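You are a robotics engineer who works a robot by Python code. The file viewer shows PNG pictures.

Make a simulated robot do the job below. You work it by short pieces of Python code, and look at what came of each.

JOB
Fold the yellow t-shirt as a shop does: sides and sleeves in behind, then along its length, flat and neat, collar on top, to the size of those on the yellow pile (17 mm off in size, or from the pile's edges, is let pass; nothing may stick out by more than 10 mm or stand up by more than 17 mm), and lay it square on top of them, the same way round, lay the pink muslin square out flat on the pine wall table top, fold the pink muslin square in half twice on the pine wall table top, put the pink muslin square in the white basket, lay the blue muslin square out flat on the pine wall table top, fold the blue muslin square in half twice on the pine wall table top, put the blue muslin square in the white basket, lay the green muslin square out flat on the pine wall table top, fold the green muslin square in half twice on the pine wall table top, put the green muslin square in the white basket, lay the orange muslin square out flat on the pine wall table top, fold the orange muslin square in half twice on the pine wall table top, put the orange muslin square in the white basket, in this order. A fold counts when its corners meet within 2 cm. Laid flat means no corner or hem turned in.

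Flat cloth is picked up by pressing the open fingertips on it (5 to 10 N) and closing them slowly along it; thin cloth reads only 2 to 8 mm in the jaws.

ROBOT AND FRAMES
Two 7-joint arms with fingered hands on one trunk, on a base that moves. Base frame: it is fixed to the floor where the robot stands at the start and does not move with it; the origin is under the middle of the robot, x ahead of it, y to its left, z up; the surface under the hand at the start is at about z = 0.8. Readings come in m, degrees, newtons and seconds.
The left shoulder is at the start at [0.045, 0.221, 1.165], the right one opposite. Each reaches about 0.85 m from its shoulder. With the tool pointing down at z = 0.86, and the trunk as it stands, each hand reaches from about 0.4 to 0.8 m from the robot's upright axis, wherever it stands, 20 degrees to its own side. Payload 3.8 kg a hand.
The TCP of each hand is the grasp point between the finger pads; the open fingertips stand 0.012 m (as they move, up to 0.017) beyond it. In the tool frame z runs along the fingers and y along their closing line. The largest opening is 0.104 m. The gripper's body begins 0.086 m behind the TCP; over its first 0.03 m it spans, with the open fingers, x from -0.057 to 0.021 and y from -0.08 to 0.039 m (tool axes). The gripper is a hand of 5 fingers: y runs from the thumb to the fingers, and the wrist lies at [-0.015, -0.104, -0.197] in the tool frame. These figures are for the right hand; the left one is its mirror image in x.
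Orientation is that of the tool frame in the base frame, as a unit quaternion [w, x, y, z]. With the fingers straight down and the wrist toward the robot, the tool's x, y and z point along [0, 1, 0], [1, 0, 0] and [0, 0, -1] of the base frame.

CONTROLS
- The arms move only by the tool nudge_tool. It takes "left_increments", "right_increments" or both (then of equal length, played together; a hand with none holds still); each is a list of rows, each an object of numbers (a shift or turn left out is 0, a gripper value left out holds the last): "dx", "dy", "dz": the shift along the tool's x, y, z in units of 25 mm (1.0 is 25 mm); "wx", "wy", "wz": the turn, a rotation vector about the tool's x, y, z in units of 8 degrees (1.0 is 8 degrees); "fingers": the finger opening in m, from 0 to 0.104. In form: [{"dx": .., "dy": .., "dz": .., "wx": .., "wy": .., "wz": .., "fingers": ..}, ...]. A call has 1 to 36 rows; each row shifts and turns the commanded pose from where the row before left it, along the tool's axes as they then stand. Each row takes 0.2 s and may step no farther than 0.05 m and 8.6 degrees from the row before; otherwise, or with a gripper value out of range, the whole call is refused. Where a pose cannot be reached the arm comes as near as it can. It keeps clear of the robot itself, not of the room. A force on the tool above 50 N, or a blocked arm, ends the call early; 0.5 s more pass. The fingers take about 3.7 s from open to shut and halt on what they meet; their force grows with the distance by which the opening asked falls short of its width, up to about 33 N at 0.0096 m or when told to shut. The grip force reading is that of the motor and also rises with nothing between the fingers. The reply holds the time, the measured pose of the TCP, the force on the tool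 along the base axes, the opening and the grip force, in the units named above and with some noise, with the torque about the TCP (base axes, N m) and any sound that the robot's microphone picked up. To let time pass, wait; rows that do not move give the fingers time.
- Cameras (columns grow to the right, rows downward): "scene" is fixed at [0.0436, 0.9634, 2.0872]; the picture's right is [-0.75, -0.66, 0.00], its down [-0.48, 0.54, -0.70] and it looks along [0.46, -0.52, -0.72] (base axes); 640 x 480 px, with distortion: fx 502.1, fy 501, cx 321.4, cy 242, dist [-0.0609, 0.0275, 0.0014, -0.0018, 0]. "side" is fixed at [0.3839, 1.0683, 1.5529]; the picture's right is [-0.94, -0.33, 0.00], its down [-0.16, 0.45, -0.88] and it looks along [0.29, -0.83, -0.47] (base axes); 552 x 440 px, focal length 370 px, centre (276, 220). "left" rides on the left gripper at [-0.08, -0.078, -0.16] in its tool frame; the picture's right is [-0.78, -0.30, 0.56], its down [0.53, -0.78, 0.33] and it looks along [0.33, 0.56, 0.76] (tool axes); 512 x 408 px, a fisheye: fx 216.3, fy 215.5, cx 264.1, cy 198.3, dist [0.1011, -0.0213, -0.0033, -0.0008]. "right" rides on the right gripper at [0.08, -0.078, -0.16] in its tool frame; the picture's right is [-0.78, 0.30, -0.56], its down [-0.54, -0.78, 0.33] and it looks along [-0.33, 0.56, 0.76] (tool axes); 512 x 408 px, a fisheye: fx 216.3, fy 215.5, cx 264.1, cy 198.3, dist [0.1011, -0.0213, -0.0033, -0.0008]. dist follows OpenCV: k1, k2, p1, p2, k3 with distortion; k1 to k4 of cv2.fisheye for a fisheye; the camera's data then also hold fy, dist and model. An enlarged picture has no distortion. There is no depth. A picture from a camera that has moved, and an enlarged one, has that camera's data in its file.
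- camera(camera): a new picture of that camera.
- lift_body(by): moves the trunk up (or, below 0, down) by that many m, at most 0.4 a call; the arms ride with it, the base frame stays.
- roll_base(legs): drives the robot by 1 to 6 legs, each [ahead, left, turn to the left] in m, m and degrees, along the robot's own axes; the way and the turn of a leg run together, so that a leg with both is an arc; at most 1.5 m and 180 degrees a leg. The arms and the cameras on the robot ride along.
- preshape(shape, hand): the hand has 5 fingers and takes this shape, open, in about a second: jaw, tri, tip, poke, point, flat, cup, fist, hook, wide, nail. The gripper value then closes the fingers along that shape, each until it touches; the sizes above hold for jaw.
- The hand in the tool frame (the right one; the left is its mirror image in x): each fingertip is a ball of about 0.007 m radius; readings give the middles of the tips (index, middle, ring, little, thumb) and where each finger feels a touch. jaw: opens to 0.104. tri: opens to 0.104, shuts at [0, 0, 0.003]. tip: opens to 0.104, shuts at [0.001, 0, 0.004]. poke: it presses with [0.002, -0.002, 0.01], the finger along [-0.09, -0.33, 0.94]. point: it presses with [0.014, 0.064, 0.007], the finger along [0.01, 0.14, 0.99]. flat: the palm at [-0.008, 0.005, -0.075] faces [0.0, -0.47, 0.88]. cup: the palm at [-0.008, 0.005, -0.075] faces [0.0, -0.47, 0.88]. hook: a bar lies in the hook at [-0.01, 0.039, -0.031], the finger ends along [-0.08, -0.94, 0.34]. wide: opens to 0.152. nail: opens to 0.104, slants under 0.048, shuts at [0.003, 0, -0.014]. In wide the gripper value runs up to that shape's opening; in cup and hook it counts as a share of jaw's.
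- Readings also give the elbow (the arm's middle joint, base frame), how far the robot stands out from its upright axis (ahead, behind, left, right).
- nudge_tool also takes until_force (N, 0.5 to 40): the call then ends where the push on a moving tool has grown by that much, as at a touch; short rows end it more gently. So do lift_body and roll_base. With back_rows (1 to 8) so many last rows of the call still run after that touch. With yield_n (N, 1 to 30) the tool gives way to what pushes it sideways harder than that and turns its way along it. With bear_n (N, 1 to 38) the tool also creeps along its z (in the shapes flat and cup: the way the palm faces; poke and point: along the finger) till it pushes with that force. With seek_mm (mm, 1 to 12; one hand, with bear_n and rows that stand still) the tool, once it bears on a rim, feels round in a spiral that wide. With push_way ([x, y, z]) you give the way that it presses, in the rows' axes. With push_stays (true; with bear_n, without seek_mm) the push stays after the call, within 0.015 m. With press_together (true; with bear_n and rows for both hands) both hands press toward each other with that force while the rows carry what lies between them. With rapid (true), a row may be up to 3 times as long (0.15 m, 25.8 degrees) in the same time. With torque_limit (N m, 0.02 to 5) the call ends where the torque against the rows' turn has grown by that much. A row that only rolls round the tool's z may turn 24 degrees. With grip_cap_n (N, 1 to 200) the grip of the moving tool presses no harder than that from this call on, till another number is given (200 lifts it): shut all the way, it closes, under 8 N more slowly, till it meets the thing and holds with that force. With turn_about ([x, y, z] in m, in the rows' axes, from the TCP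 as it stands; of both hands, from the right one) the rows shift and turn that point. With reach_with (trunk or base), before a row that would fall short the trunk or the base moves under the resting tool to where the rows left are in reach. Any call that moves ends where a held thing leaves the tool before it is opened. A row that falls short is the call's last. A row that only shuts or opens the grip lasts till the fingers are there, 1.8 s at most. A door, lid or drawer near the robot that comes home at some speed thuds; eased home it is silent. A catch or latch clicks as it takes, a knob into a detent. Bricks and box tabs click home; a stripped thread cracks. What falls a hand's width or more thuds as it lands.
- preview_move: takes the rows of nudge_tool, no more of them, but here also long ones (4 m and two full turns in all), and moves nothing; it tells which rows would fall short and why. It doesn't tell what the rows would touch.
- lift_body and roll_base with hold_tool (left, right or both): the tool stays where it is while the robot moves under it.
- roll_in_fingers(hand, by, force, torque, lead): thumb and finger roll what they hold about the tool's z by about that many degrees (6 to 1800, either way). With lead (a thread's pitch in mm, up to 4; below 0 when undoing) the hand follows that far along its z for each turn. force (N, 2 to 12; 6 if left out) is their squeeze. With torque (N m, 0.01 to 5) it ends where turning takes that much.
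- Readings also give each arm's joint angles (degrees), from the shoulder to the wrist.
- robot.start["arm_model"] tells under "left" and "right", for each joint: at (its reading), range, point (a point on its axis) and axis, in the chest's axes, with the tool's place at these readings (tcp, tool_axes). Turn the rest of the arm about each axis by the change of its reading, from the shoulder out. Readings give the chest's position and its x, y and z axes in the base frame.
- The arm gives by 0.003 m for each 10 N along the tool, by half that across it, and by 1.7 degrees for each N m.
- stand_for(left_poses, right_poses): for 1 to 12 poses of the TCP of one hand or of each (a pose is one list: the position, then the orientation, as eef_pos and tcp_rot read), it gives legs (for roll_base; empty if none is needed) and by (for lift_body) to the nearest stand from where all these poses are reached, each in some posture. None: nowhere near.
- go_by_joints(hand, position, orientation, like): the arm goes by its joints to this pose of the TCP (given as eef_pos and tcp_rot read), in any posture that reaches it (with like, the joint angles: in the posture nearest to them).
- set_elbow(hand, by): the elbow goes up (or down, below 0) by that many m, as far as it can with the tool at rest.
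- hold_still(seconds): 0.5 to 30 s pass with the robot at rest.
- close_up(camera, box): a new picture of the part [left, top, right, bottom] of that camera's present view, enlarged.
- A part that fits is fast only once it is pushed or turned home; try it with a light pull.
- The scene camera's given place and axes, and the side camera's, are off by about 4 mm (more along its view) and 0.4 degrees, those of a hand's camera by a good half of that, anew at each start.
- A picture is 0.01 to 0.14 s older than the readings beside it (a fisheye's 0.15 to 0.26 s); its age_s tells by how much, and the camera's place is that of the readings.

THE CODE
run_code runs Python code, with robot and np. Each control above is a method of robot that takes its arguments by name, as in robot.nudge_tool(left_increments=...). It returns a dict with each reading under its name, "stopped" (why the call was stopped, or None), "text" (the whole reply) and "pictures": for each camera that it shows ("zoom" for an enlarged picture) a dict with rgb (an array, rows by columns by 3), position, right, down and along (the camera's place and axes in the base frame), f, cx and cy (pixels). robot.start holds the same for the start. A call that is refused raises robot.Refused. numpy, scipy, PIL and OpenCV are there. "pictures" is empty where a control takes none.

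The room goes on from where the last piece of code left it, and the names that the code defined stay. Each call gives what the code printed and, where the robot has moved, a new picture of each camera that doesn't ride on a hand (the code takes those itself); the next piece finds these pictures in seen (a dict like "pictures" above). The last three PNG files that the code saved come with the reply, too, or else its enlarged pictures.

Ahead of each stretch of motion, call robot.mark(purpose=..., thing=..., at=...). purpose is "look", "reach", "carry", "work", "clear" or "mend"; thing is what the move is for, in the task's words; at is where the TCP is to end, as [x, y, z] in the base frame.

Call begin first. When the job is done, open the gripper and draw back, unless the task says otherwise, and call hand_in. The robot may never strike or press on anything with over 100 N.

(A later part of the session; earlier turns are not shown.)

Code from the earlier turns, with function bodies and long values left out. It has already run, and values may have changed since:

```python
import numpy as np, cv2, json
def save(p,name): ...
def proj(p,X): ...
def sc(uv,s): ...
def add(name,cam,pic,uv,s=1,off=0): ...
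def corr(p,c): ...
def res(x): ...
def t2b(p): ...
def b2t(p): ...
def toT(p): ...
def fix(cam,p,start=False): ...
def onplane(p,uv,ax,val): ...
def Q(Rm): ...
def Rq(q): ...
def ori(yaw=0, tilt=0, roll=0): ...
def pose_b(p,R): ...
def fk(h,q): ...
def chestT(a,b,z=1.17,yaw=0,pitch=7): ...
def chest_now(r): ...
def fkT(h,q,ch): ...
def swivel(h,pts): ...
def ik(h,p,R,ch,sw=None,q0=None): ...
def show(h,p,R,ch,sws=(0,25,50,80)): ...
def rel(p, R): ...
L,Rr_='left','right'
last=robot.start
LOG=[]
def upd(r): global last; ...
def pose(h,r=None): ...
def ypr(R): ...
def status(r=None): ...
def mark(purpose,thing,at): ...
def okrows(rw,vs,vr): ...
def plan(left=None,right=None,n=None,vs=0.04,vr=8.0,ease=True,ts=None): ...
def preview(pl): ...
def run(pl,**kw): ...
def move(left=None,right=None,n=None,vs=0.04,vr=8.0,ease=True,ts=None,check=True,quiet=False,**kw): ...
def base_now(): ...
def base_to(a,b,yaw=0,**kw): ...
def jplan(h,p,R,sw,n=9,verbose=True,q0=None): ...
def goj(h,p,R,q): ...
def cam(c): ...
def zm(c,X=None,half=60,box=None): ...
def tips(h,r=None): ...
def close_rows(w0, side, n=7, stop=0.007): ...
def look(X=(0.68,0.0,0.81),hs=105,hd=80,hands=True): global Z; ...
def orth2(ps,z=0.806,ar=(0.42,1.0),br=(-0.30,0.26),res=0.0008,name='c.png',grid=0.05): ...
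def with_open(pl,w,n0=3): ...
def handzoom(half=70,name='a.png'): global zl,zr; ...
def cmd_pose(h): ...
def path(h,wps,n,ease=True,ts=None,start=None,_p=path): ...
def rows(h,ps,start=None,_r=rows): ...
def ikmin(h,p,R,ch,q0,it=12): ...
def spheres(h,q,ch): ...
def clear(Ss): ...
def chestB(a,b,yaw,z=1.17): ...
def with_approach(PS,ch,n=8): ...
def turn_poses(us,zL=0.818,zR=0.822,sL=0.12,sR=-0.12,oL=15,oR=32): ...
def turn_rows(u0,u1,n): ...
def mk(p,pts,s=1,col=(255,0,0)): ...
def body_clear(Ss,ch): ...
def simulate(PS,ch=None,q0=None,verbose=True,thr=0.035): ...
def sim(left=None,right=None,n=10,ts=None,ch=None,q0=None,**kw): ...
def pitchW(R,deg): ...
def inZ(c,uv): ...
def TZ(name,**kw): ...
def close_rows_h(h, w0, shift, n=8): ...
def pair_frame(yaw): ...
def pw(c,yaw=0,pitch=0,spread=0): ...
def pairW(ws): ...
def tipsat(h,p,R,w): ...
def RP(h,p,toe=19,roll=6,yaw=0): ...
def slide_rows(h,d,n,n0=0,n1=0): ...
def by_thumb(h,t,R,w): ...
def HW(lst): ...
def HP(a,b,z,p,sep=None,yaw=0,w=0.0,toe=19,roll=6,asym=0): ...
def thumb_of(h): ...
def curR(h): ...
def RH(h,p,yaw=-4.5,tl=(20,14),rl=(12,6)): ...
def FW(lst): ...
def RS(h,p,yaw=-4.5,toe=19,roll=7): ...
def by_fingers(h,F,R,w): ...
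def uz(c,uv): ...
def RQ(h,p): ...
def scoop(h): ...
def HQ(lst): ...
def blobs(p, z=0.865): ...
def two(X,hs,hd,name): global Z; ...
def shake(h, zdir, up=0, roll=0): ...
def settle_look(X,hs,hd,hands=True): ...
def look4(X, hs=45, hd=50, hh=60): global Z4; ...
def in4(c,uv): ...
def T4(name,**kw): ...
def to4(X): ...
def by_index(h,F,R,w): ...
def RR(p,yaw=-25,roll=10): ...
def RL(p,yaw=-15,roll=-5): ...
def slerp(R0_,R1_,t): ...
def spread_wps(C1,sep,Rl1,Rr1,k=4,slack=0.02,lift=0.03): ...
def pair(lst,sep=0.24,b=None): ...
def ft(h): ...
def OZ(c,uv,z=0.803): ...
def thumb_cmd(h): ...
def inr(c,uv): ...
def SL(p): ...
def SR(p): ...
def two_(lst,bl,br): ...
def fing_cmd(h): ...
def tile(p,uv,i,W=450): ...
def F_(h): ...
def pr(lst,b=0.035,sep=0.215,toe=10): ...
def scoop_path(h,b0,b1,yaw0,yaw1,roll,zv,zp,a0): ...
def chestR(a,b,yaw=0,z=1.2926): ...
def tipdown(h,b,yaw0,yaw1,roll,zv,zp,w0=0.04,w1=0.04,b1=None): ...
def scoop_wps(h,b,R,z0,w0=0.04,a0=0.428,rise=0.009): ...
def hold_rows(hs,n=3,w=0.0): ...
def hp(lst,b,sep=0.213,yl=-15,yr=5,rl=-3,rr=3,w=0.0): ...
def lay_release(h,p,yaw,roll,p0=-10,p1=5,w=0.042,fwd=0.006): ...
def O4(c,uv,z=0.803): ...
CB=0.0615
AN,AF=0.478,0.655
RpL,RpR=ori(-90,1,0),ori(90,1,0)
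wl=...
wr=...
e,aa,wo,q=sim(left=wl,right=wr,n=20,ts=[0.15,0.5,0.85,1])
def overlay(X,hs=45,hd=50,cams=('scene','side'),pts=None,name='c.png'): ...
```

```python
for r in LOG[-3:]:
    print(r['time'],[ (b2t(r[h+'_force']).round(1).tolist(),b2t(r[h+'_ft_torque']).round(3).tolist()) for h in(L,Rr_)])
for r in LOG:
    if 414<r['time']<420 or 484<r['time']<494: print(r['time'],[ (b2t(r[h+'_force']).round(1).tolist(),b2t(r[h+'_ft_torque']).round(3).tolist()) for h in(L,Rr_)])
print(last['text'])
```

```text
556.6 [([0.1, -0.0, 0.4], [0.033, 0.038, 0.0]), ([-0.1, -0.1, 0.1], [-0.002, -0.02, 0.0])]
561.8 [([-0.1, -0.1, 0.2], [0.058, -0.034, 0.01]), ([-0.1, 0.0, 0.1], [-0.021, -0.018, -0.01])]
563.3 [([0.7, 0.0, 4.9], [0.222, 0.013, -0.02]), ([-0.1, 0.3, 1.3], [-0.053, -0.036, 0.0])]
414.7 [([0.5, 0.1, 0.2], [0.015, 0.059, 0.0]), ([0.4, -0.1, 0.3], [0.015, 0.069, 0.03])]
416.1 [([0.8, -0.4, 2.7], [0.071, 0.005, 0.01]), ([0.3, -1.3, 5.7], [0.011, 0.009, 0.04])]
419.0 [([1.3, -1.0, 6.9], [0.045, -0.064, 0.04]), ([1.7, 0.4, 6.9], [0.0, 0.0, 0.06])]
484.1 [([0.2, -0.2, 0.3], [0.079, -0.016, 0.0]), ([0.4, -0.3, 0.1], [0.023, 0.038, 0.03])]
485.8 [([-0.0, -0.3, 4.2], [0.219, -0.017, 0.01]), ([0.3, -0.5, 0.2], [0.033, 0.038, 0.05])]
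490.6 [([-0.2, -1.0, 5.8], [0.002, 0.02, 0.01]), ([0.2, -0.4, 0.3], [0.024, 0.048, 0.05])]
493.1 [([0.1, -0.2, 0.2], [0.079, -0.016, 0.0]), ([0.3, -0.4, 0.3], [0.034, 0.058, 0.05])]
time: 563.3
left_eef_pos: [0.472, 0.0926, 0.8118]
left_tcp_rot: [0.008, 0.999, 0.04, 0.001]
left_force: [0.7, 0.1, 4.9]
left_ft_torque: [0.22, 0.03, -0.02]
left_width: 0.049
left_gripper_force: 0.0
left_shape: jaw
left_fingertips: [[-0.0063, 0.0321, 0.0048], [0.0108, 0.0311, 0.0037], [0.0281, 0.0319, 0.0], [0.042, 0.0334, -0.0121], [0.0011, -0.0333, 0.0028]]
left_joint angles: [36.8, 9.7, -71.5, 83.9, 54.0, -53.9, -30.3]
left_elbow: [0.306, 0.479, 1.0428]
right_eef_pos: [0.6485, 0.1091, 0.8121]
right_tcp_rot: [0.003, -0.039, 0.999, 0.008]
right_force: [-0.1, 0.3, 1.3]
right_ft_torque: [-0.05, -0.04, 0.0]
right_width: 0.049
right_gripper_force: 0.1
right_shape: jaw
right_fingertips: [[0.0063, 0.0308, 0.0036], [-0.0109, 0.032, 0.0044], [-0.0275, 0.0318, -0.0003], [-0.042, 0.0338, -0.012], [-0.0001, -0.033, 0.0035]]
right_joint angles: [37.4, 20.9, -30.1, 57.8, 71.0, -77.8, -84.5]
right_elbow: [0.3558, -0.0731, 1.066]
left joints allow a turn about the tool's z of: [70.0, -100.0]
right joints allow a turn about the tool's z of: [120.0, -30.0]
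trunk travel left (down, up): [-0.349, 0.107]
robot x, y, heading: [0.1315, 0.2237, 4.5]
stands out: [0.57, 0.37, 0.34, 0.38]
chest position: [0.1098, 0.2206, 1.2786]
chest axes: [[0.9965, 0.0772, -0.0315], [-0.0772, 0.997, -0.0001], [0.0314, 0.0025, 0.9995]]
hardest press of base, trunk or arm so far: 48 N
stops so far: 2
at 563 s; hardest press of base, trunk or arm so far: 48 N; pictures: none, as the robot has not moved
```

```python
RpL,RpR=ori(-90,-0.8,-1),ori(90,-0.5,1)
move(left=[((AN,0.0565,0.8085),RpL,0.05)],right=[((AF,0.059,0.8090),RpR,0.05)],n=3)
def share():
    for h,t0 in((L,0.058),(Rr_,-0.021)):
        F=b2t(last[h+'_force']); Tq=b2t(last[h+'_ft_torque']); print(h,'Fz',round(F[2],1),'b offset of load',round((Tq[0]-t0)/max(F[2]-0.2,0.3),4))
share()
```

```text
t 564.3 base [0.148 0.213] 0.15 chest z 1.279
  left [0.478  0.0558 0.8119] ytr [-90.   -0.3  -1.1] w 0.0493 g 0.1 F [1.  0.6 5.2] E [0.35 0.45 1.05] sw44 [ 38   9 -72  82  55 -56 -30]
  right [0.6554 0.0595 0.8114] ytr [90.1 -0.1  1.1] w 0.0493 g 0.0 F [0.4 0.4 4.3] E [ 0.36 -0.1   1.07] sw38 [ 39  20 -31  55  70 -79 -84]
left Fz 5.2 b offset of load -0.0352
right Fz 4.3 b offset of load -0.01
at 564 s; hardest press of base, trunk or arm so far: 48 N; pictures: scene, side
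```

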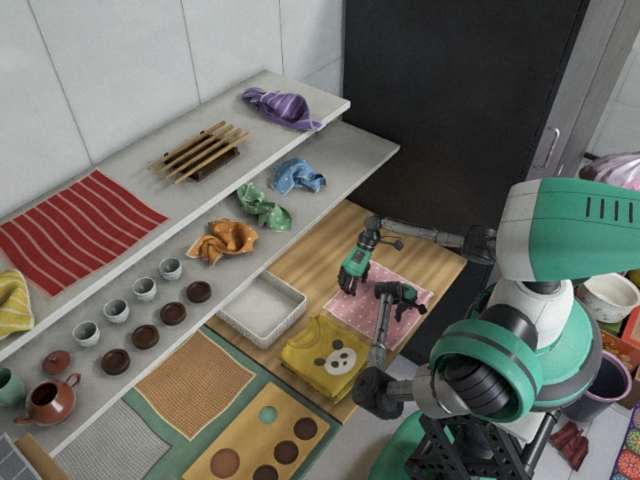

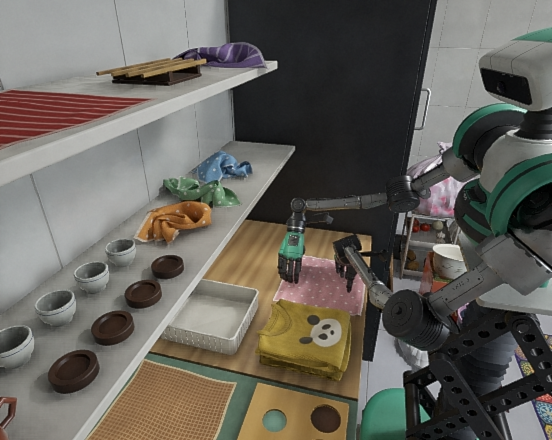

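```python
rl=[{'wx':-0.09,'fingers':0.05}]+close_rows(0.05,0,n=12); rr=[{'fingers':0.05}]+close_rows(0.05,0,n=12)
r=upd(robot.nudge_tool(left_increments=rl,right_increments=rr,bear_n=6)); status(); ft(L); ft(Rr_)
look4((0.57,0.06,0.82),hs=60,hd=65,hh=150)
```

```text
t 570.4 base [0.148 0.213] 0.15 chest z 1.279
  left [0.4779 0.0564 0.8101] ytr [-90.5  -0.1  -1. ] w 0.0098 g 14.1 F [ 1.3 -0.7  4.8] E [0.34 0.45 1.04] sw44 [ 38   9 -72  82  56 -55 -32]
  right [0.6551 0.0593 0.8102] ytr [90.1  0.   1.3] w 0.0073 g 13.9 F [-0.3  0.3  6.2] E [ 0.36 -0.1   1.07] sw38 [ 39  20 -31  55  70 -79 -84]
    left_width: 0.0098
    left_gripper_force: 14.1
    left_fingertips: [[-0.0062, 0.0093, 0.0015], [0.0112, 0.0084, 0.0024], [0.0277, 0.0072, 0.0004], [0.0423, 0.0099, -0.0122], [-0.0011, -0.0004, -0.0007]]
    right_width: 0.0073
    right_gripper_force: 13.9
    right_fingertips: [[0.0055, 0.0099, 0.0035], [-0.0112, 0.0091, 0.0023], [-0.0288, 0.0069, 0.0], [-0.0429, 0.0089, -0.0117], [0.0, -0.003, 0.0015]]
at 570 s; hardest press of base, trunk or arm so far: 48 N; pictures: scene, side, a.png, b.png
```

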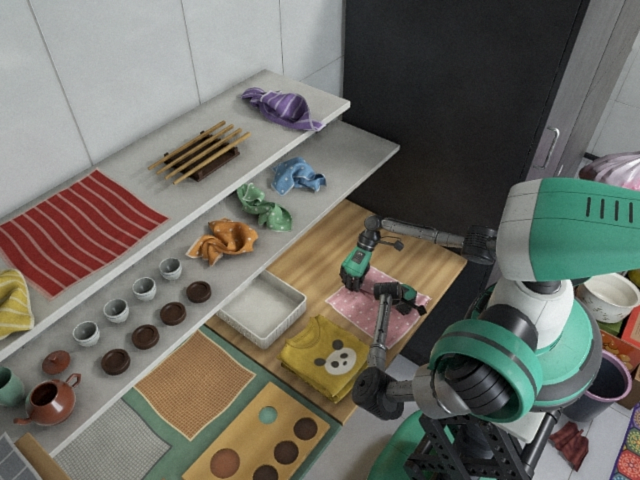

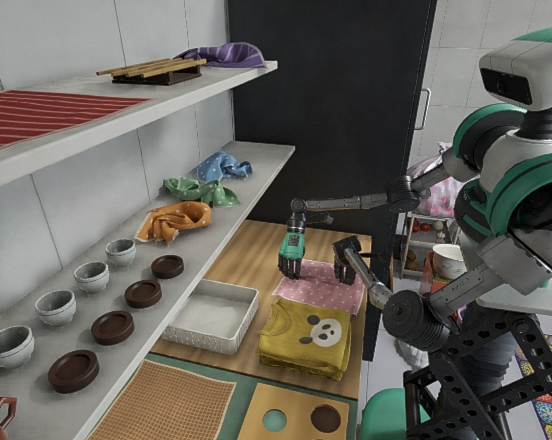

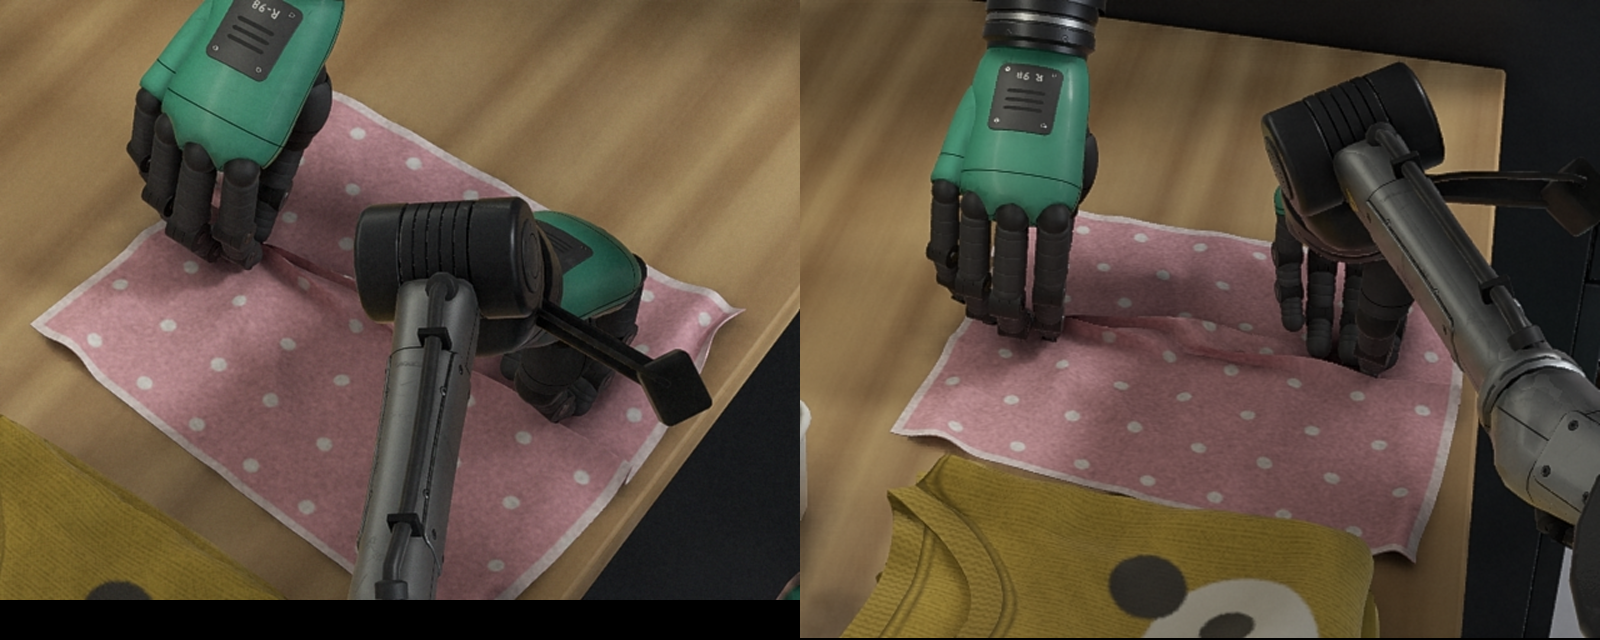

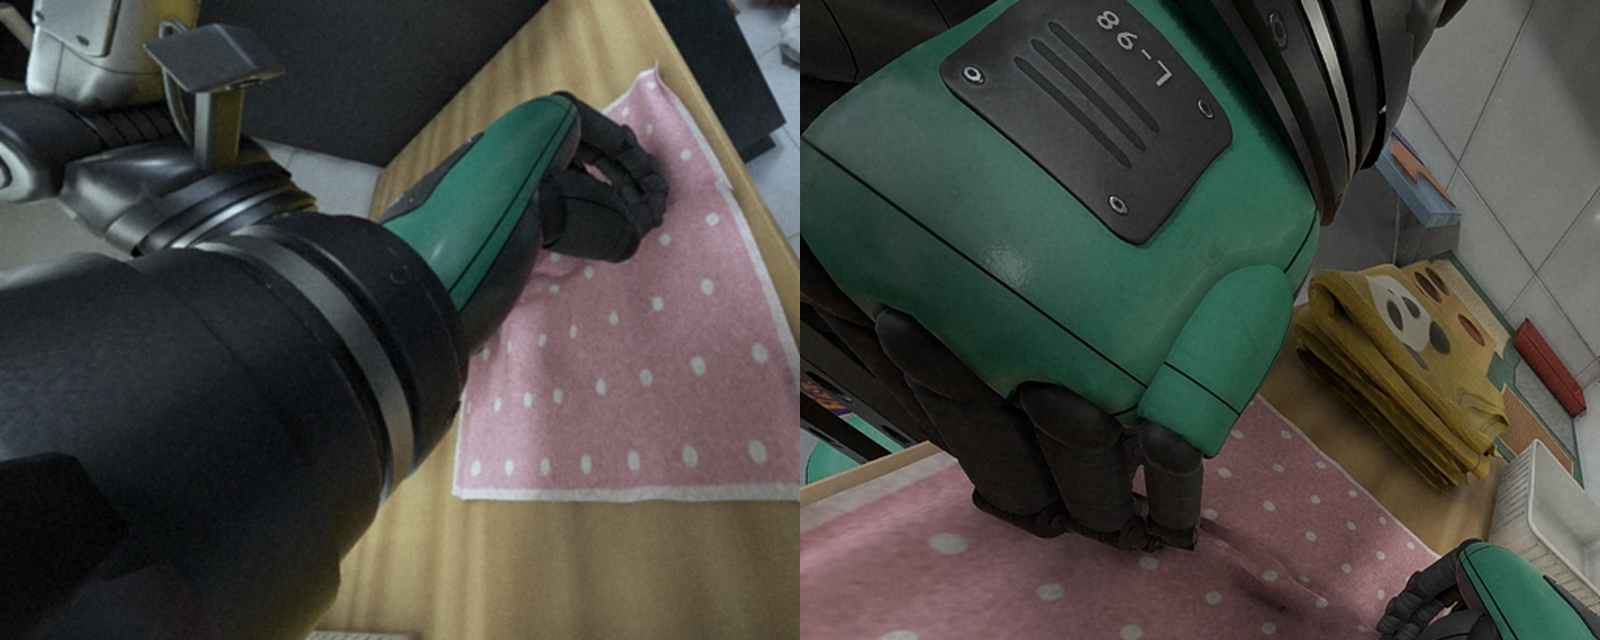

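```python
T4('FL',scene=(31,324),side=(891,432)); O4('side',(1416,563),0.808); O4('scene',(746,309),0.8055)
ps=[zm('scene',(0.57,0.055,0.8),95),zm('side',(0.57,0.055,0.8),95)]
orth2(ps,0.803,(0.40,0.76),(-0.14,0.24),0.0005,grid=0.02)
look4((0.475,0.06,0.81),hs=25,hd=25,hh=45)
```

```text
FL [0.7119 0.1665 0.8005] [array([0.3, 0.4]), array([-0.1, -0.2])]
side (1416, 563) [0.4488 0.2018 0.808 ]
scene (746, 309) [ 0.44   -0.0494  0.8055]
at 570 s; hardest press of base, trunk or arm so far: 48 N; pictures: c.png, a.png, b.png
```

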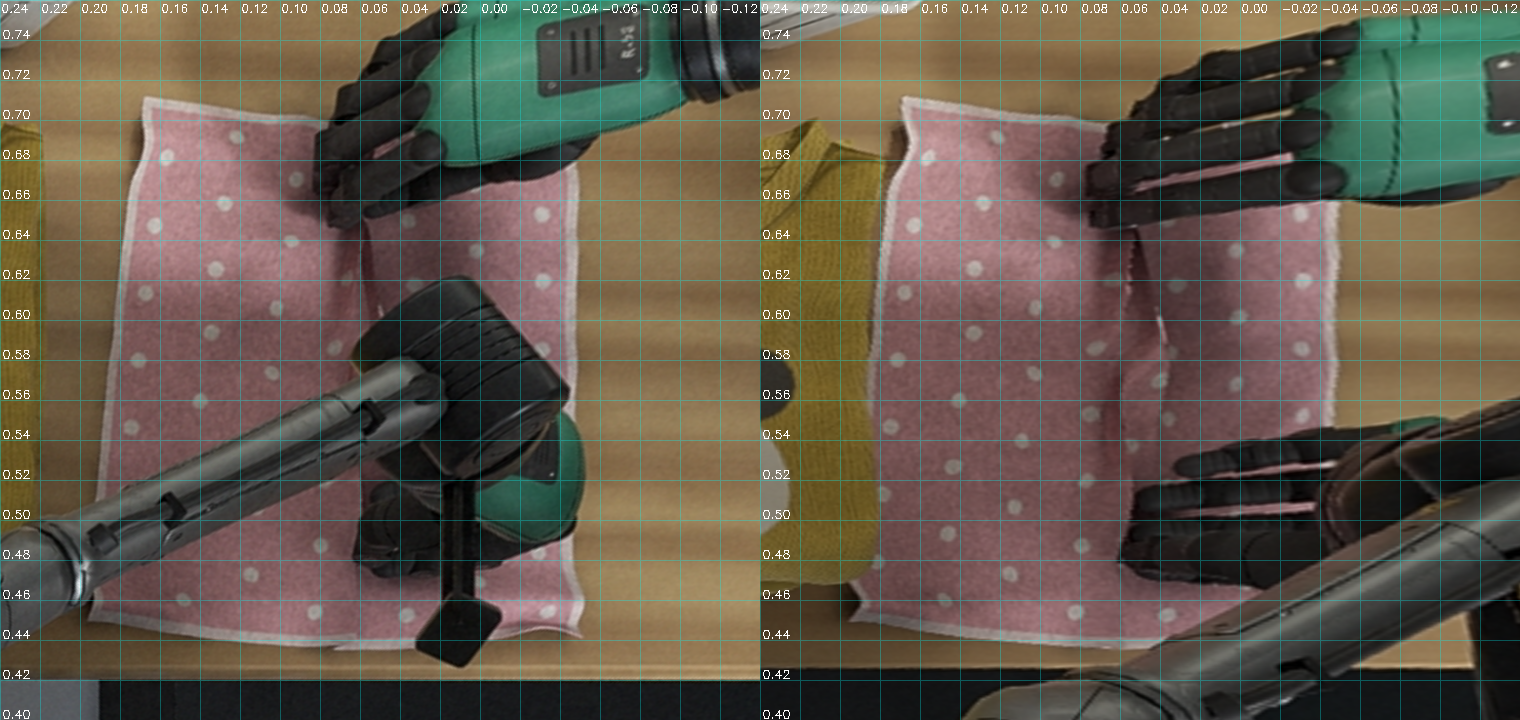

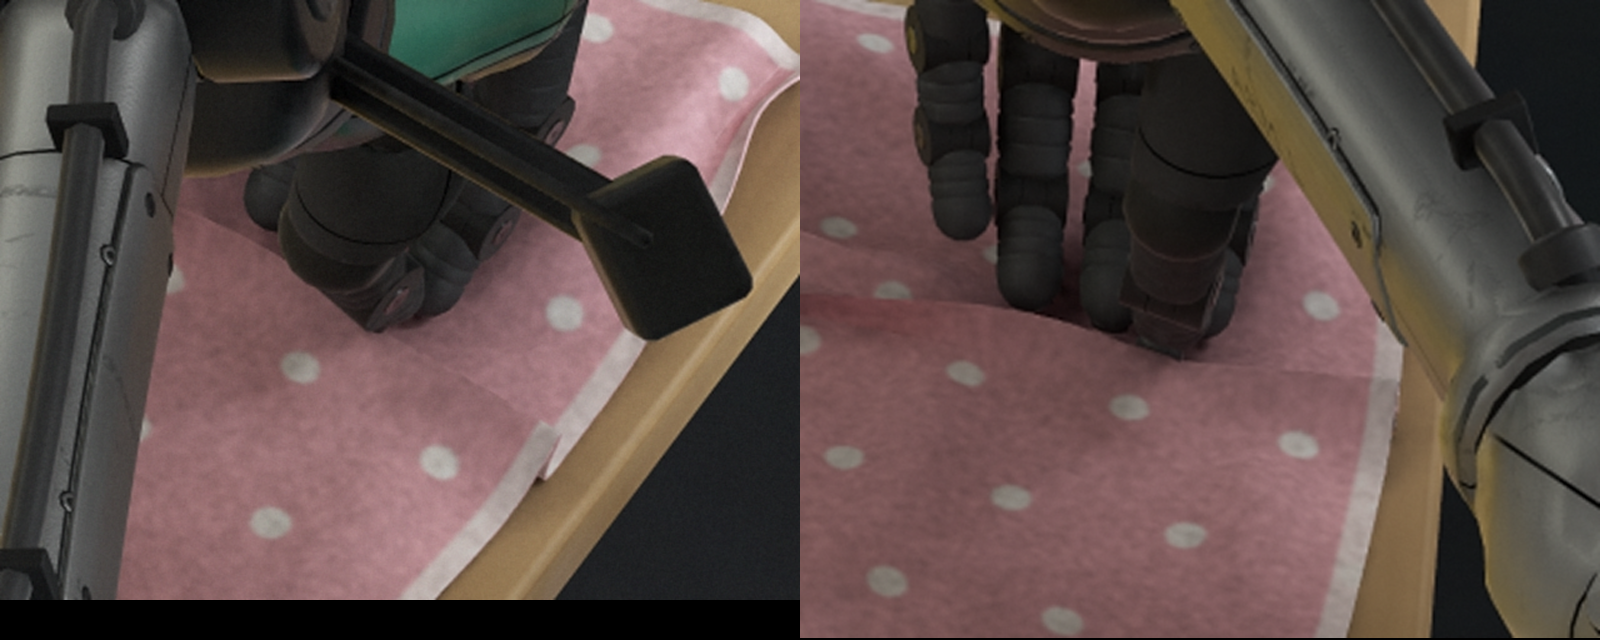

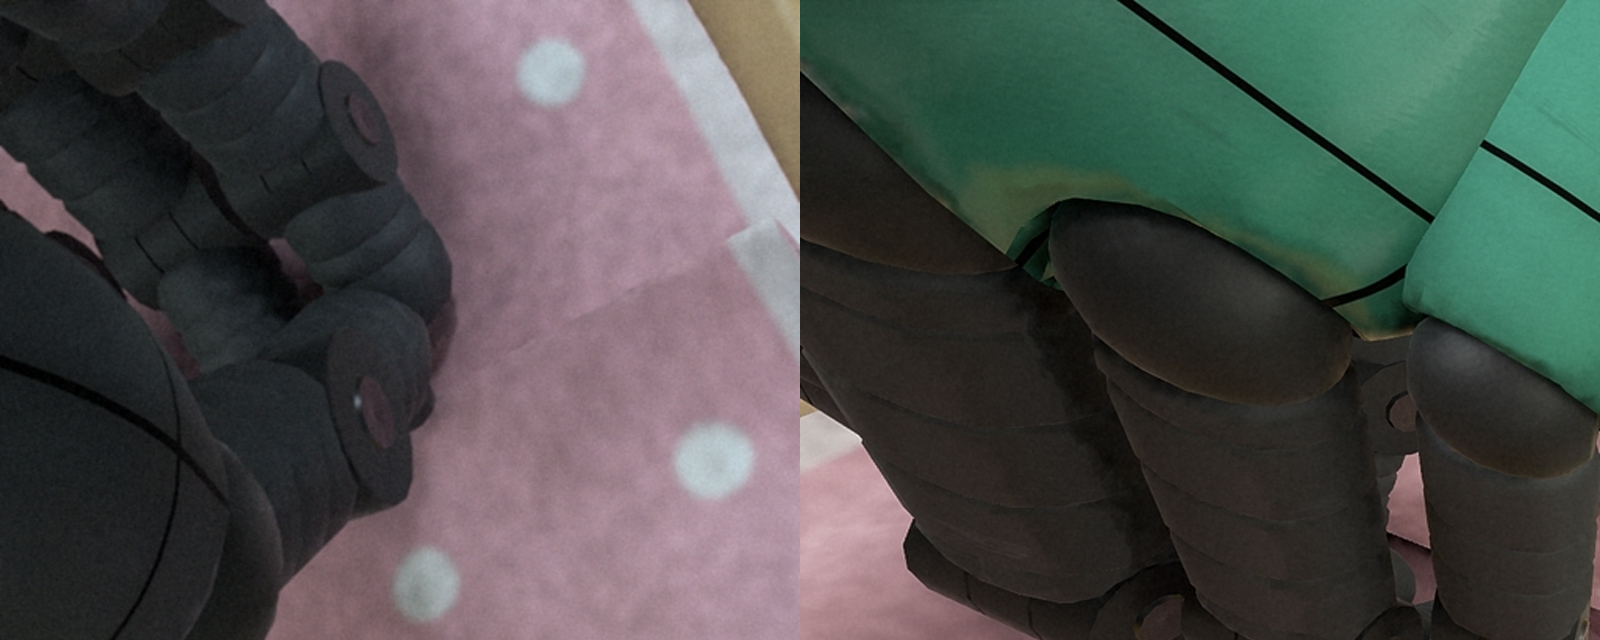

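```python
mark('mend','pink muslin square',(AN,CB,0.81))
rl=[{'fingers':float(w)} for w in np.linspace(0.014,0.05,8)]+[{'fingers':0.05}]
r=upd(robot.nudge_tool(left_increments=rl)); status(); share()
ps=[zm('scene',(0.57,0.055,0.8),95),zm('side',(0.57,0.055,0.8),95)]
orth2(ps,0.803,(0.40,0.76),(-0.14,0.24),0.0005,grid=0.02)
```

```text
t 573.7 base [0.148 0.213] 0.15 chest z 1.279
  left [0.4778 0.0561 0.8118] ytr [-90.5   0.3  -0.9] w 0.05 g 8.9 F [ 0.3 -0.4  4.1] E [0.34 0.45 1.05] sw44 [ 37   9 -71  82  56 -55 -31]
  right [0.655  0.0593 0.8102] ytr [90.   0.   1.1] w 0.007 g 14.4 F [0.1 0.5 6.1] E [ 0.36 -0.1   1.07] sw38 [ 39  20 -31  55  70 -79 -84]
left Fz 4.1 b offset of load -0.0461
right Fz 6.1 b offset of load 0.0124
at 574 s; hardest press of base, trunk or arm so far: 48 N; pictures: scene, side, c.png
```

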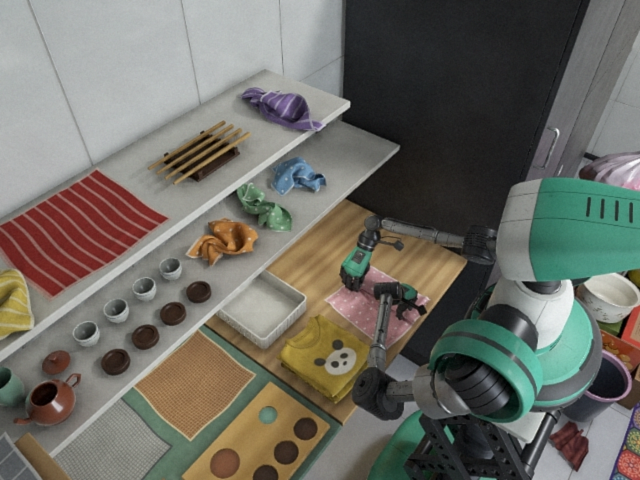

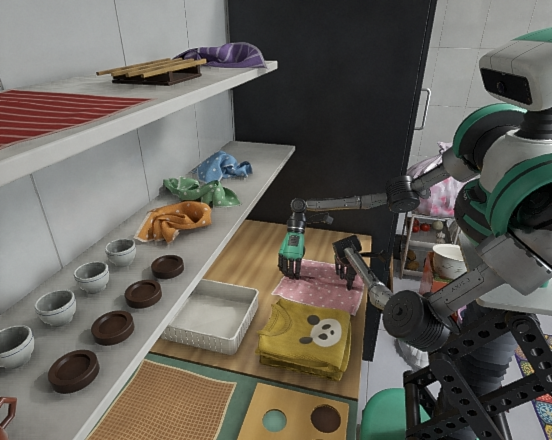

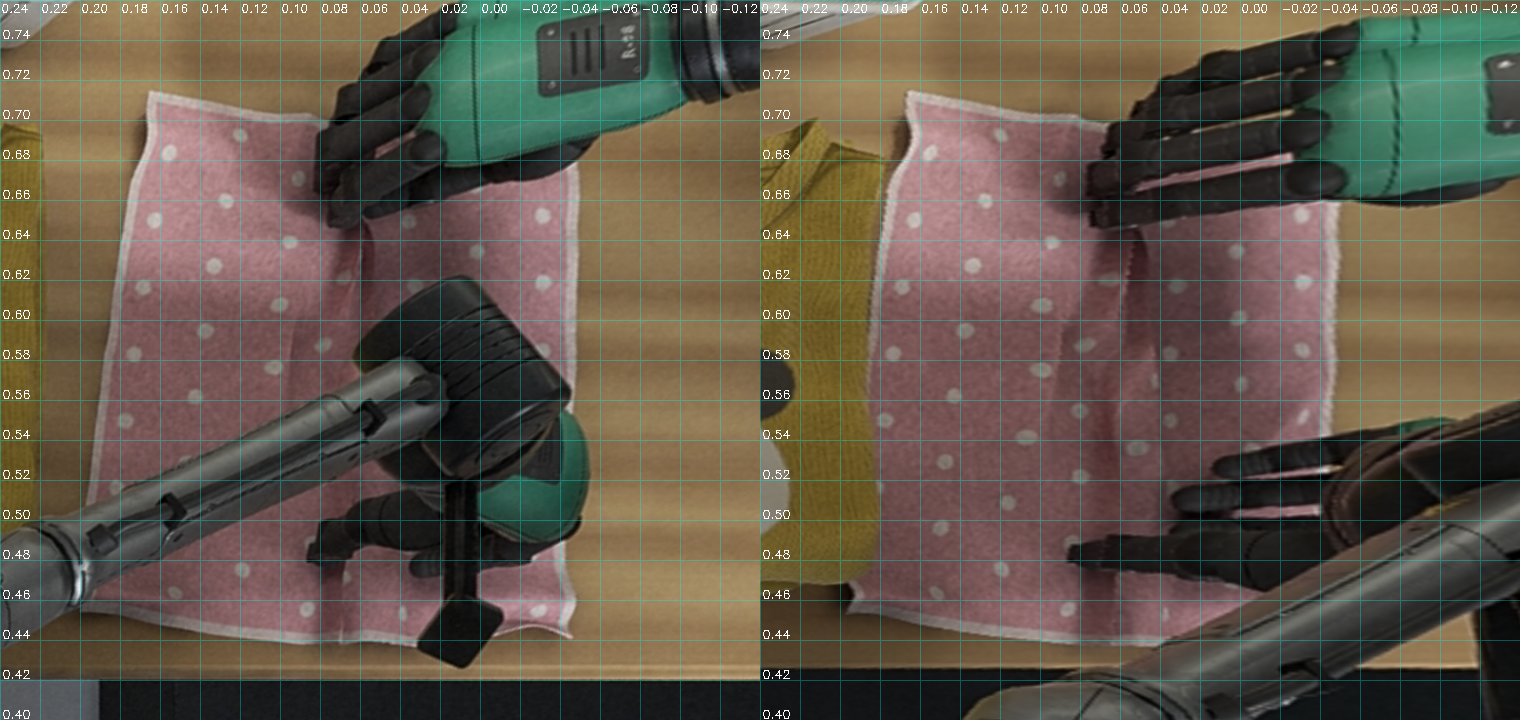

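```python
RpL=ori(-90,0.8,-0.3)
move(left=[((AN,0.057,0.819),ori(-90,0.3,-0.9),0.05),((AN+0.002,0.0745,0.819),RpL,0.045),((AN+0.002,0.0745,0.8072),RpL,0.045)],n=8,ts=[0.3,0.6,1]); share(); ft(L)
```

```text
t 576.6 base [0.148 0.213] 0.15 chest z 1.279
  left [0.48   0.0736 0.8115] ytr [-90.    0.4  -0.4] w 0.0458 g 0.1 F [-0.4  0.3 13.3] E [0.34 0.47 1.04] sw45 [ 37  12 -71  85  56 -55 -32]
  right [0.6548 0.0592 0.8102] ytr [90.   0.   1.1] w 0.007 g 13.6 F [0.6 0.8 5.4] E [ 0.36 -0.1   1.07] sw38 [ 39  20 -31  55  70 -79 -84]
left Fz 13.3 b offset of load 0.0239
right Fz 5.4 b offset of load 0.0117
    left_width: 0.0458
    left_gripper_force: 0.1
    left_fingertips: [[-0.0066, 0.0297, 0.0039], [0.0112, 0.0286, 0.0046], [0.0276, 0.0302, 0.0005], [0.0417, 0.0317, -0.0121], [0.0, -0.0328, 0.0027]]
    left_touch: [-, -, -, -, [-0.0026, -0.0353, 0.0127]]
at 577 s; hardest press of base, trunk or arm so far: 48 N; pictures: scene, side
```

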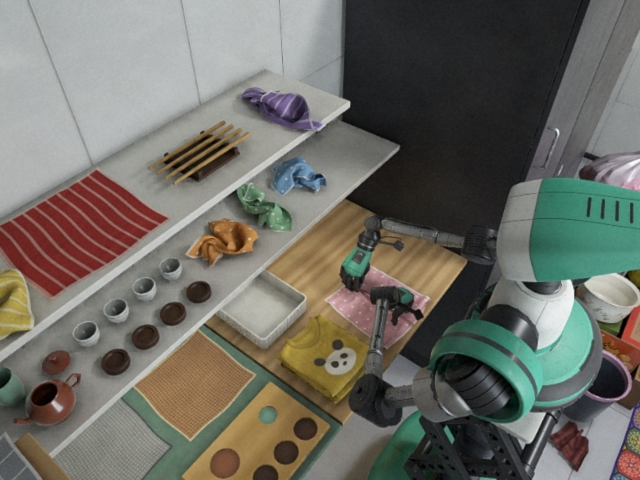

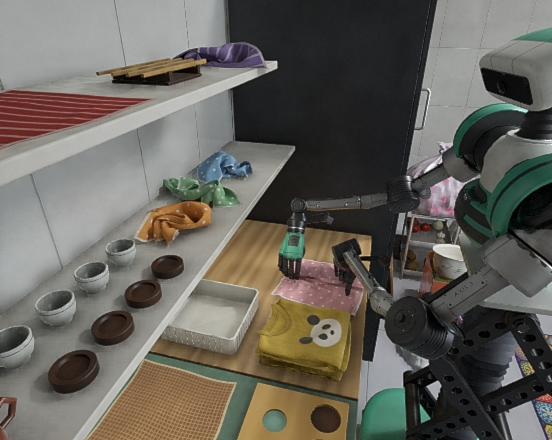

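```python
rl=[{'wx':0.02,'dz':-0.04,'fingers':0.045}]+[{'fingers':float(w)} for w in np.linspace(0.041,0.025,5)]
r=upd(robot.nudge_tool(left_increments=rl,bear_n=9)); status(); share(); ft(L)
ps=[zm('scene',(0.57,0.055,0.8),95),zm('side',(0.57,0.055,0.8),95)]
orth2(ps,0.803,(0.40,0.76),(-0.14,0.24),0.0005,grid=0.02)
```

```text
t 580.3 base [0.148 0.213] 0.15 chest z 1.279
  left [0.4802 0.0732 0.8103] ytr [-90.    1.   -0.5] w 0.0189 g 1.2 F [ 0.3 -0.9  9.8] E [0.34 0.47 1.04] sw45 [ 36  12 -70  85  56 -54 -32]
  right [0.6549 0.0593 0.8102] ytr [90.   0.   1.1] w 0.007 g 13.8 F [0.2 0.4 5.7] E [ 0.36 -0.1   1.07] sw38 [ 39  20 -31  55  70 -79 -84]
left Fz 9.8 b offset of load -0.0068
right Fz 5.7 b offset of load 0.0132
    left_width: 0.0189
    left_gripper_force: 1.2
    left_fingertips: [[-0.0061, 0.014, 0.0027], [0.0113, 0.0159, 0.0036], [0.0277, 0.0133, 0.0007], [0.0419, 0.0142, -0.0115], [0.0, -0.0092, 0.0007]]
    left_touch: [-, -, -, -, [-0.0044, -0.0119, 0.0115]]
at 582 s; hardest press of base, trunk or arm so far: 48 N; pictures: scene, side, c.png
```

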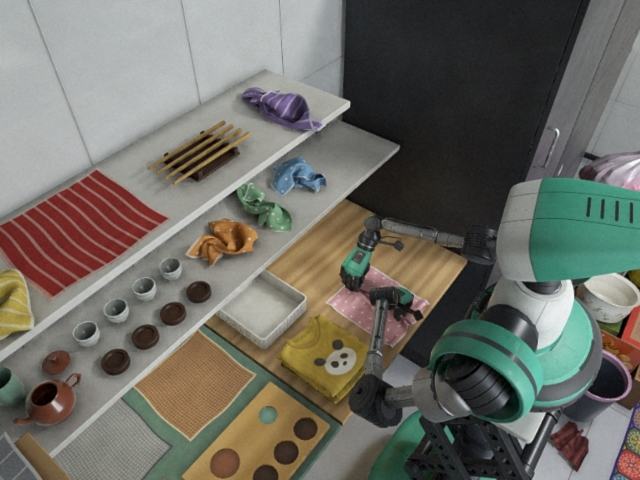

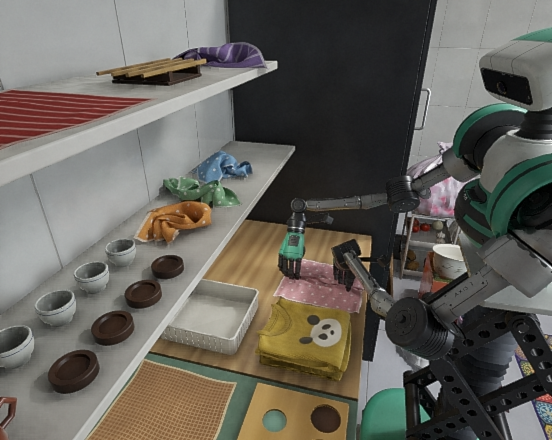

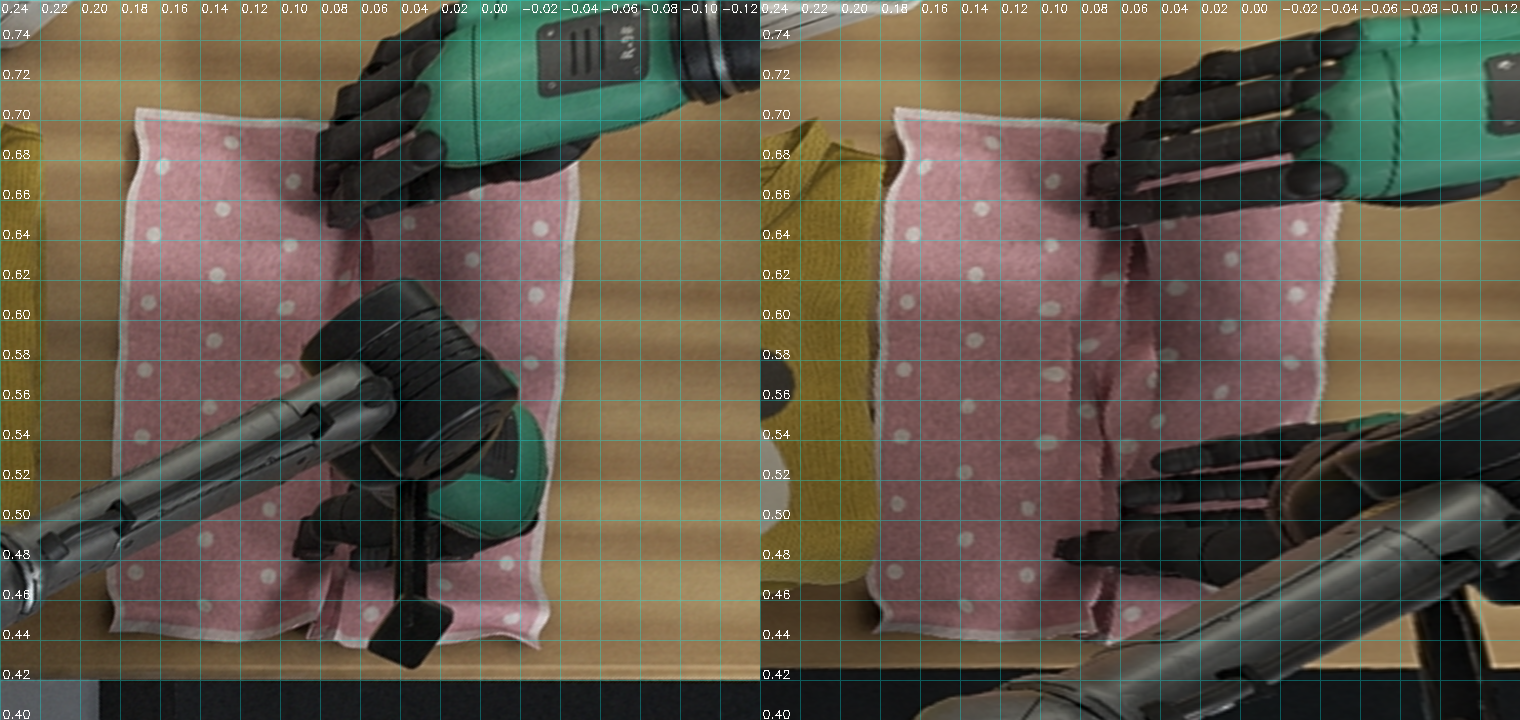

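```python
mark('work','pink muslin square',(AN,0.07,0.92))
rl=[{'fingers':float(w)} for w in (0.016,0.012,0.008,0.004,0.0,0.0)]
r=upd(robot.nudge_tool(left_increments=rl,bear_n=8)); status(); ft(L)
move(left=[((AN+0.001,0.072,0.825),ori(-90,0.5,-0.5),0),((AN,0.069,0.855),ori(-90,0,0),0)],right=[((AF,0.061,0.825),ori(90,0,1),0),((AF,0.064,0.858),ori(90,0,0),0)],n=8)
ft(L);ft(Rr_)
look4((0.57,0.06,0.83),hs=60,hd=65,hh=150)
```

```text
t 583.5 base [0.148 0.213] 0.15 chest z 1.279
  left [0.4806 0.0742 0.8105] ytr [-90.    0.9  -0.6] w 0.0105 g 13.8 F [ 0.5 -0.2  8.3] E [0.34 0.47 1.04] sw45 [ 36  12 -70  85  56 -54 -32]
  right [0.6549 0.0593 0.8102] ytr [90.   0.   1.1] w 0.007 g 14.0 F [0.1 0.5 5.8] E [ 0.36 -0.1   1.07] sw38 [ 39  20 -31  55  70 -79 -84]
    left_width: 0.0105
    left_gripper_force: 13.8
    left_fingertips: [[-0.0065, 0.0101, 0.003], [0.0113, 0.0109, 0.003], [0.0285, 0.0085, 0.0012], [0.0419, 0.0111, -0.0121], [-0.0007, -0.0033, 0.0008]]
t 586.5 base [0.148 0.213] 0.15 chest z 1.279
  left [0.478  0.0696 0.855 ] ytr [-90.1  -0.8   0.1] w 0.0084 g 14.4 F [ 0.4 -0.   0.2] E [0.35 0.47 1.05] sw45 [ 39  12 -70  92  54 -61 -26]
  right [0.6554 0.0638 0.8578] ytr [90.  -0.3  0.6] w 0.0056 g 14.0 F [-0.1  0.   0.1] E [ 0.35 -0.11  1.07] sw38 [ 38  23 -30  66  70 -83 -77]
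    left_width: 0.0084
    left_gripper_force: 14.4
    left_fingertips: [[-0.0061, 0.012, 0.0041], [0.0113, 0.0109, 0.003], [0.0281, 0.0072, 0.0004], [0.0421, 0.0106, -0.0121], [-0.0007, -0.0033, 0.0008]]
    right_width: 0.0056
    right_gripper_force: 14.0
    right_fingertips: [[0.0048, 0.0097, 0.0039], [-0.0115, 0.0074, 0.0036], [-0.0281, 0.0063, 0.0], [-0.0429, 0.0078, -0.0124], [0.0, -0.003, 0.0015]]
at 587 s; hardest press of base, trunk or arm so far: 48 N; pictures: scene, side, a.png, b.png
```

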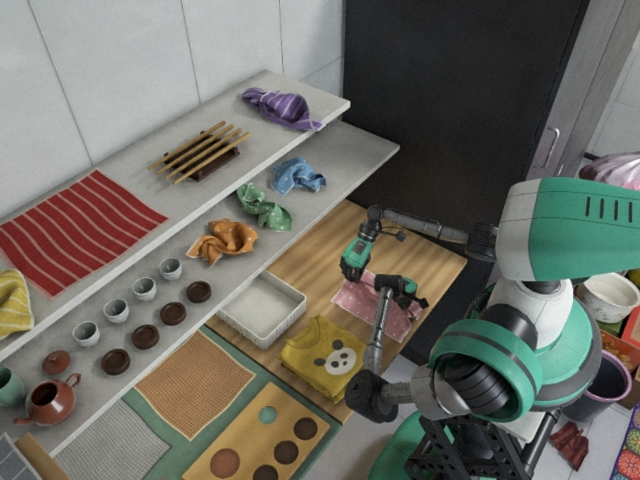

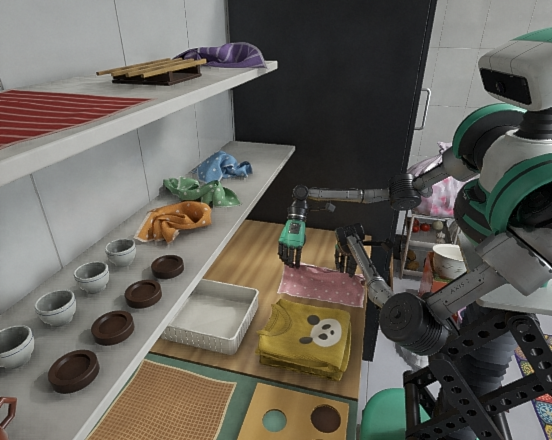

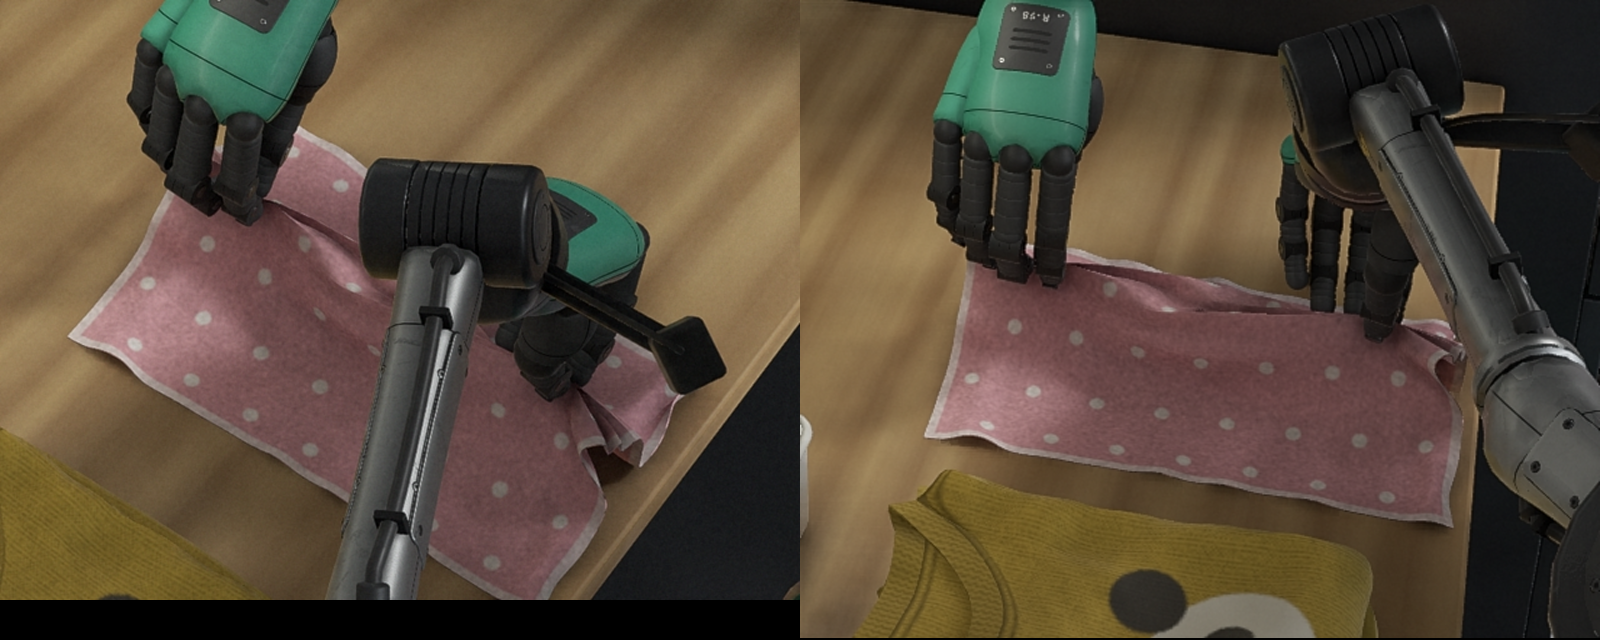

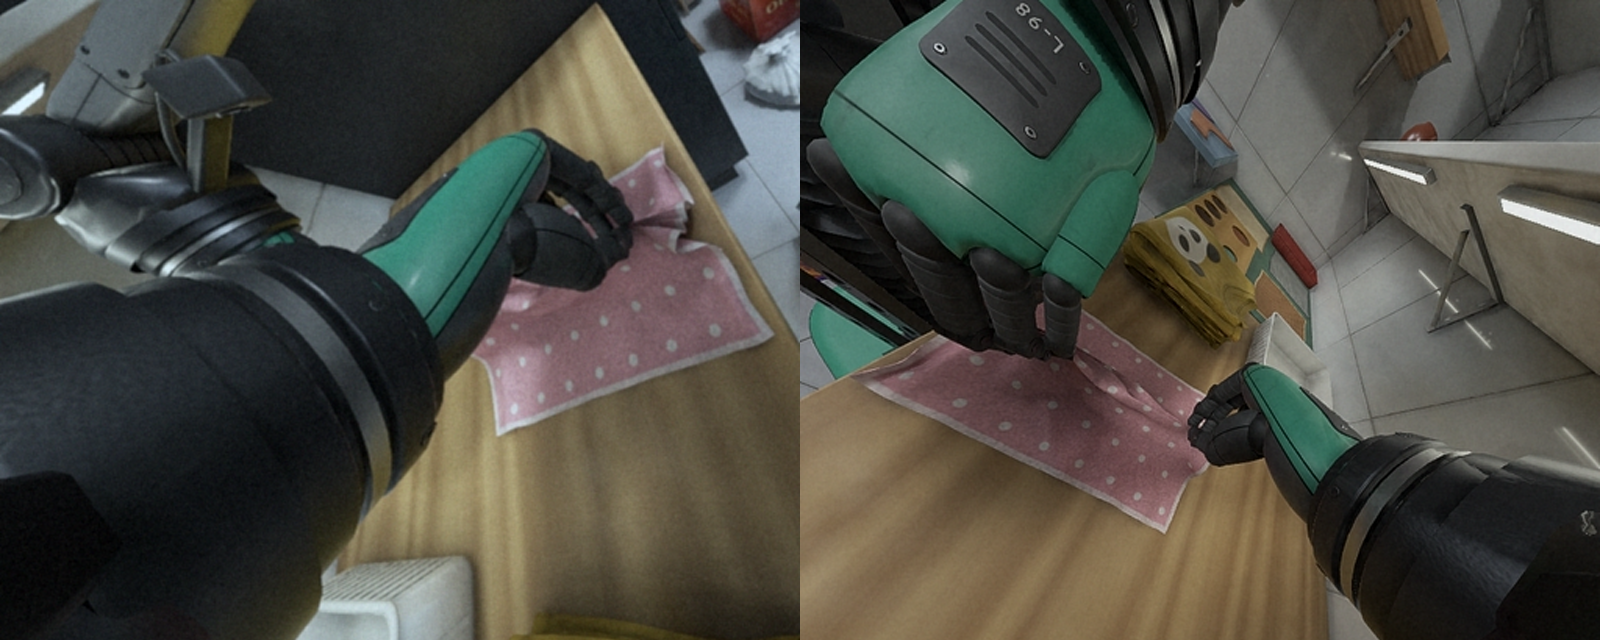

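```python
move(left=[((AN-0.004,0.066,0.90),ori(-90,0,0),0),((AN-0.022,0.05,0.928),ori(-90,0,0),0)],right=[((AF-0.003,0.065,0.903),ori(90,0,0),0),((AF-0.021,0.052,0.931),ori(90,0,0),0)],n=9)
look4((0.55,0.05,0.86),hs=60,hd=65,hh=150)
```

```text
t 589.3 base [0.148 0.213] 0.15 chest z 1.279
  left [0.4563 0.0499 0.9279] ytr [-89.5   0.2  -0.2] w 0.0 g 3.1 F [0.5 0.4 0.2] E [0.36 0.46 1.06] sw44 [ 42  11 -68 101  53 -69 -16]
  right [0.6335 0.0517 0.9308] ytr [90.  -0.  -0.6] w 0.0 g 2.9 F [ 0.2 -0.  -0.1] E [ 0.33 -0.14  1.08] sw40 [ 36  29 -26  83  73 -89 -67]
at 589 s; hardest press of base, trunk or arm so far: 48 N; pictures: scene, side, a.png, b.png
```

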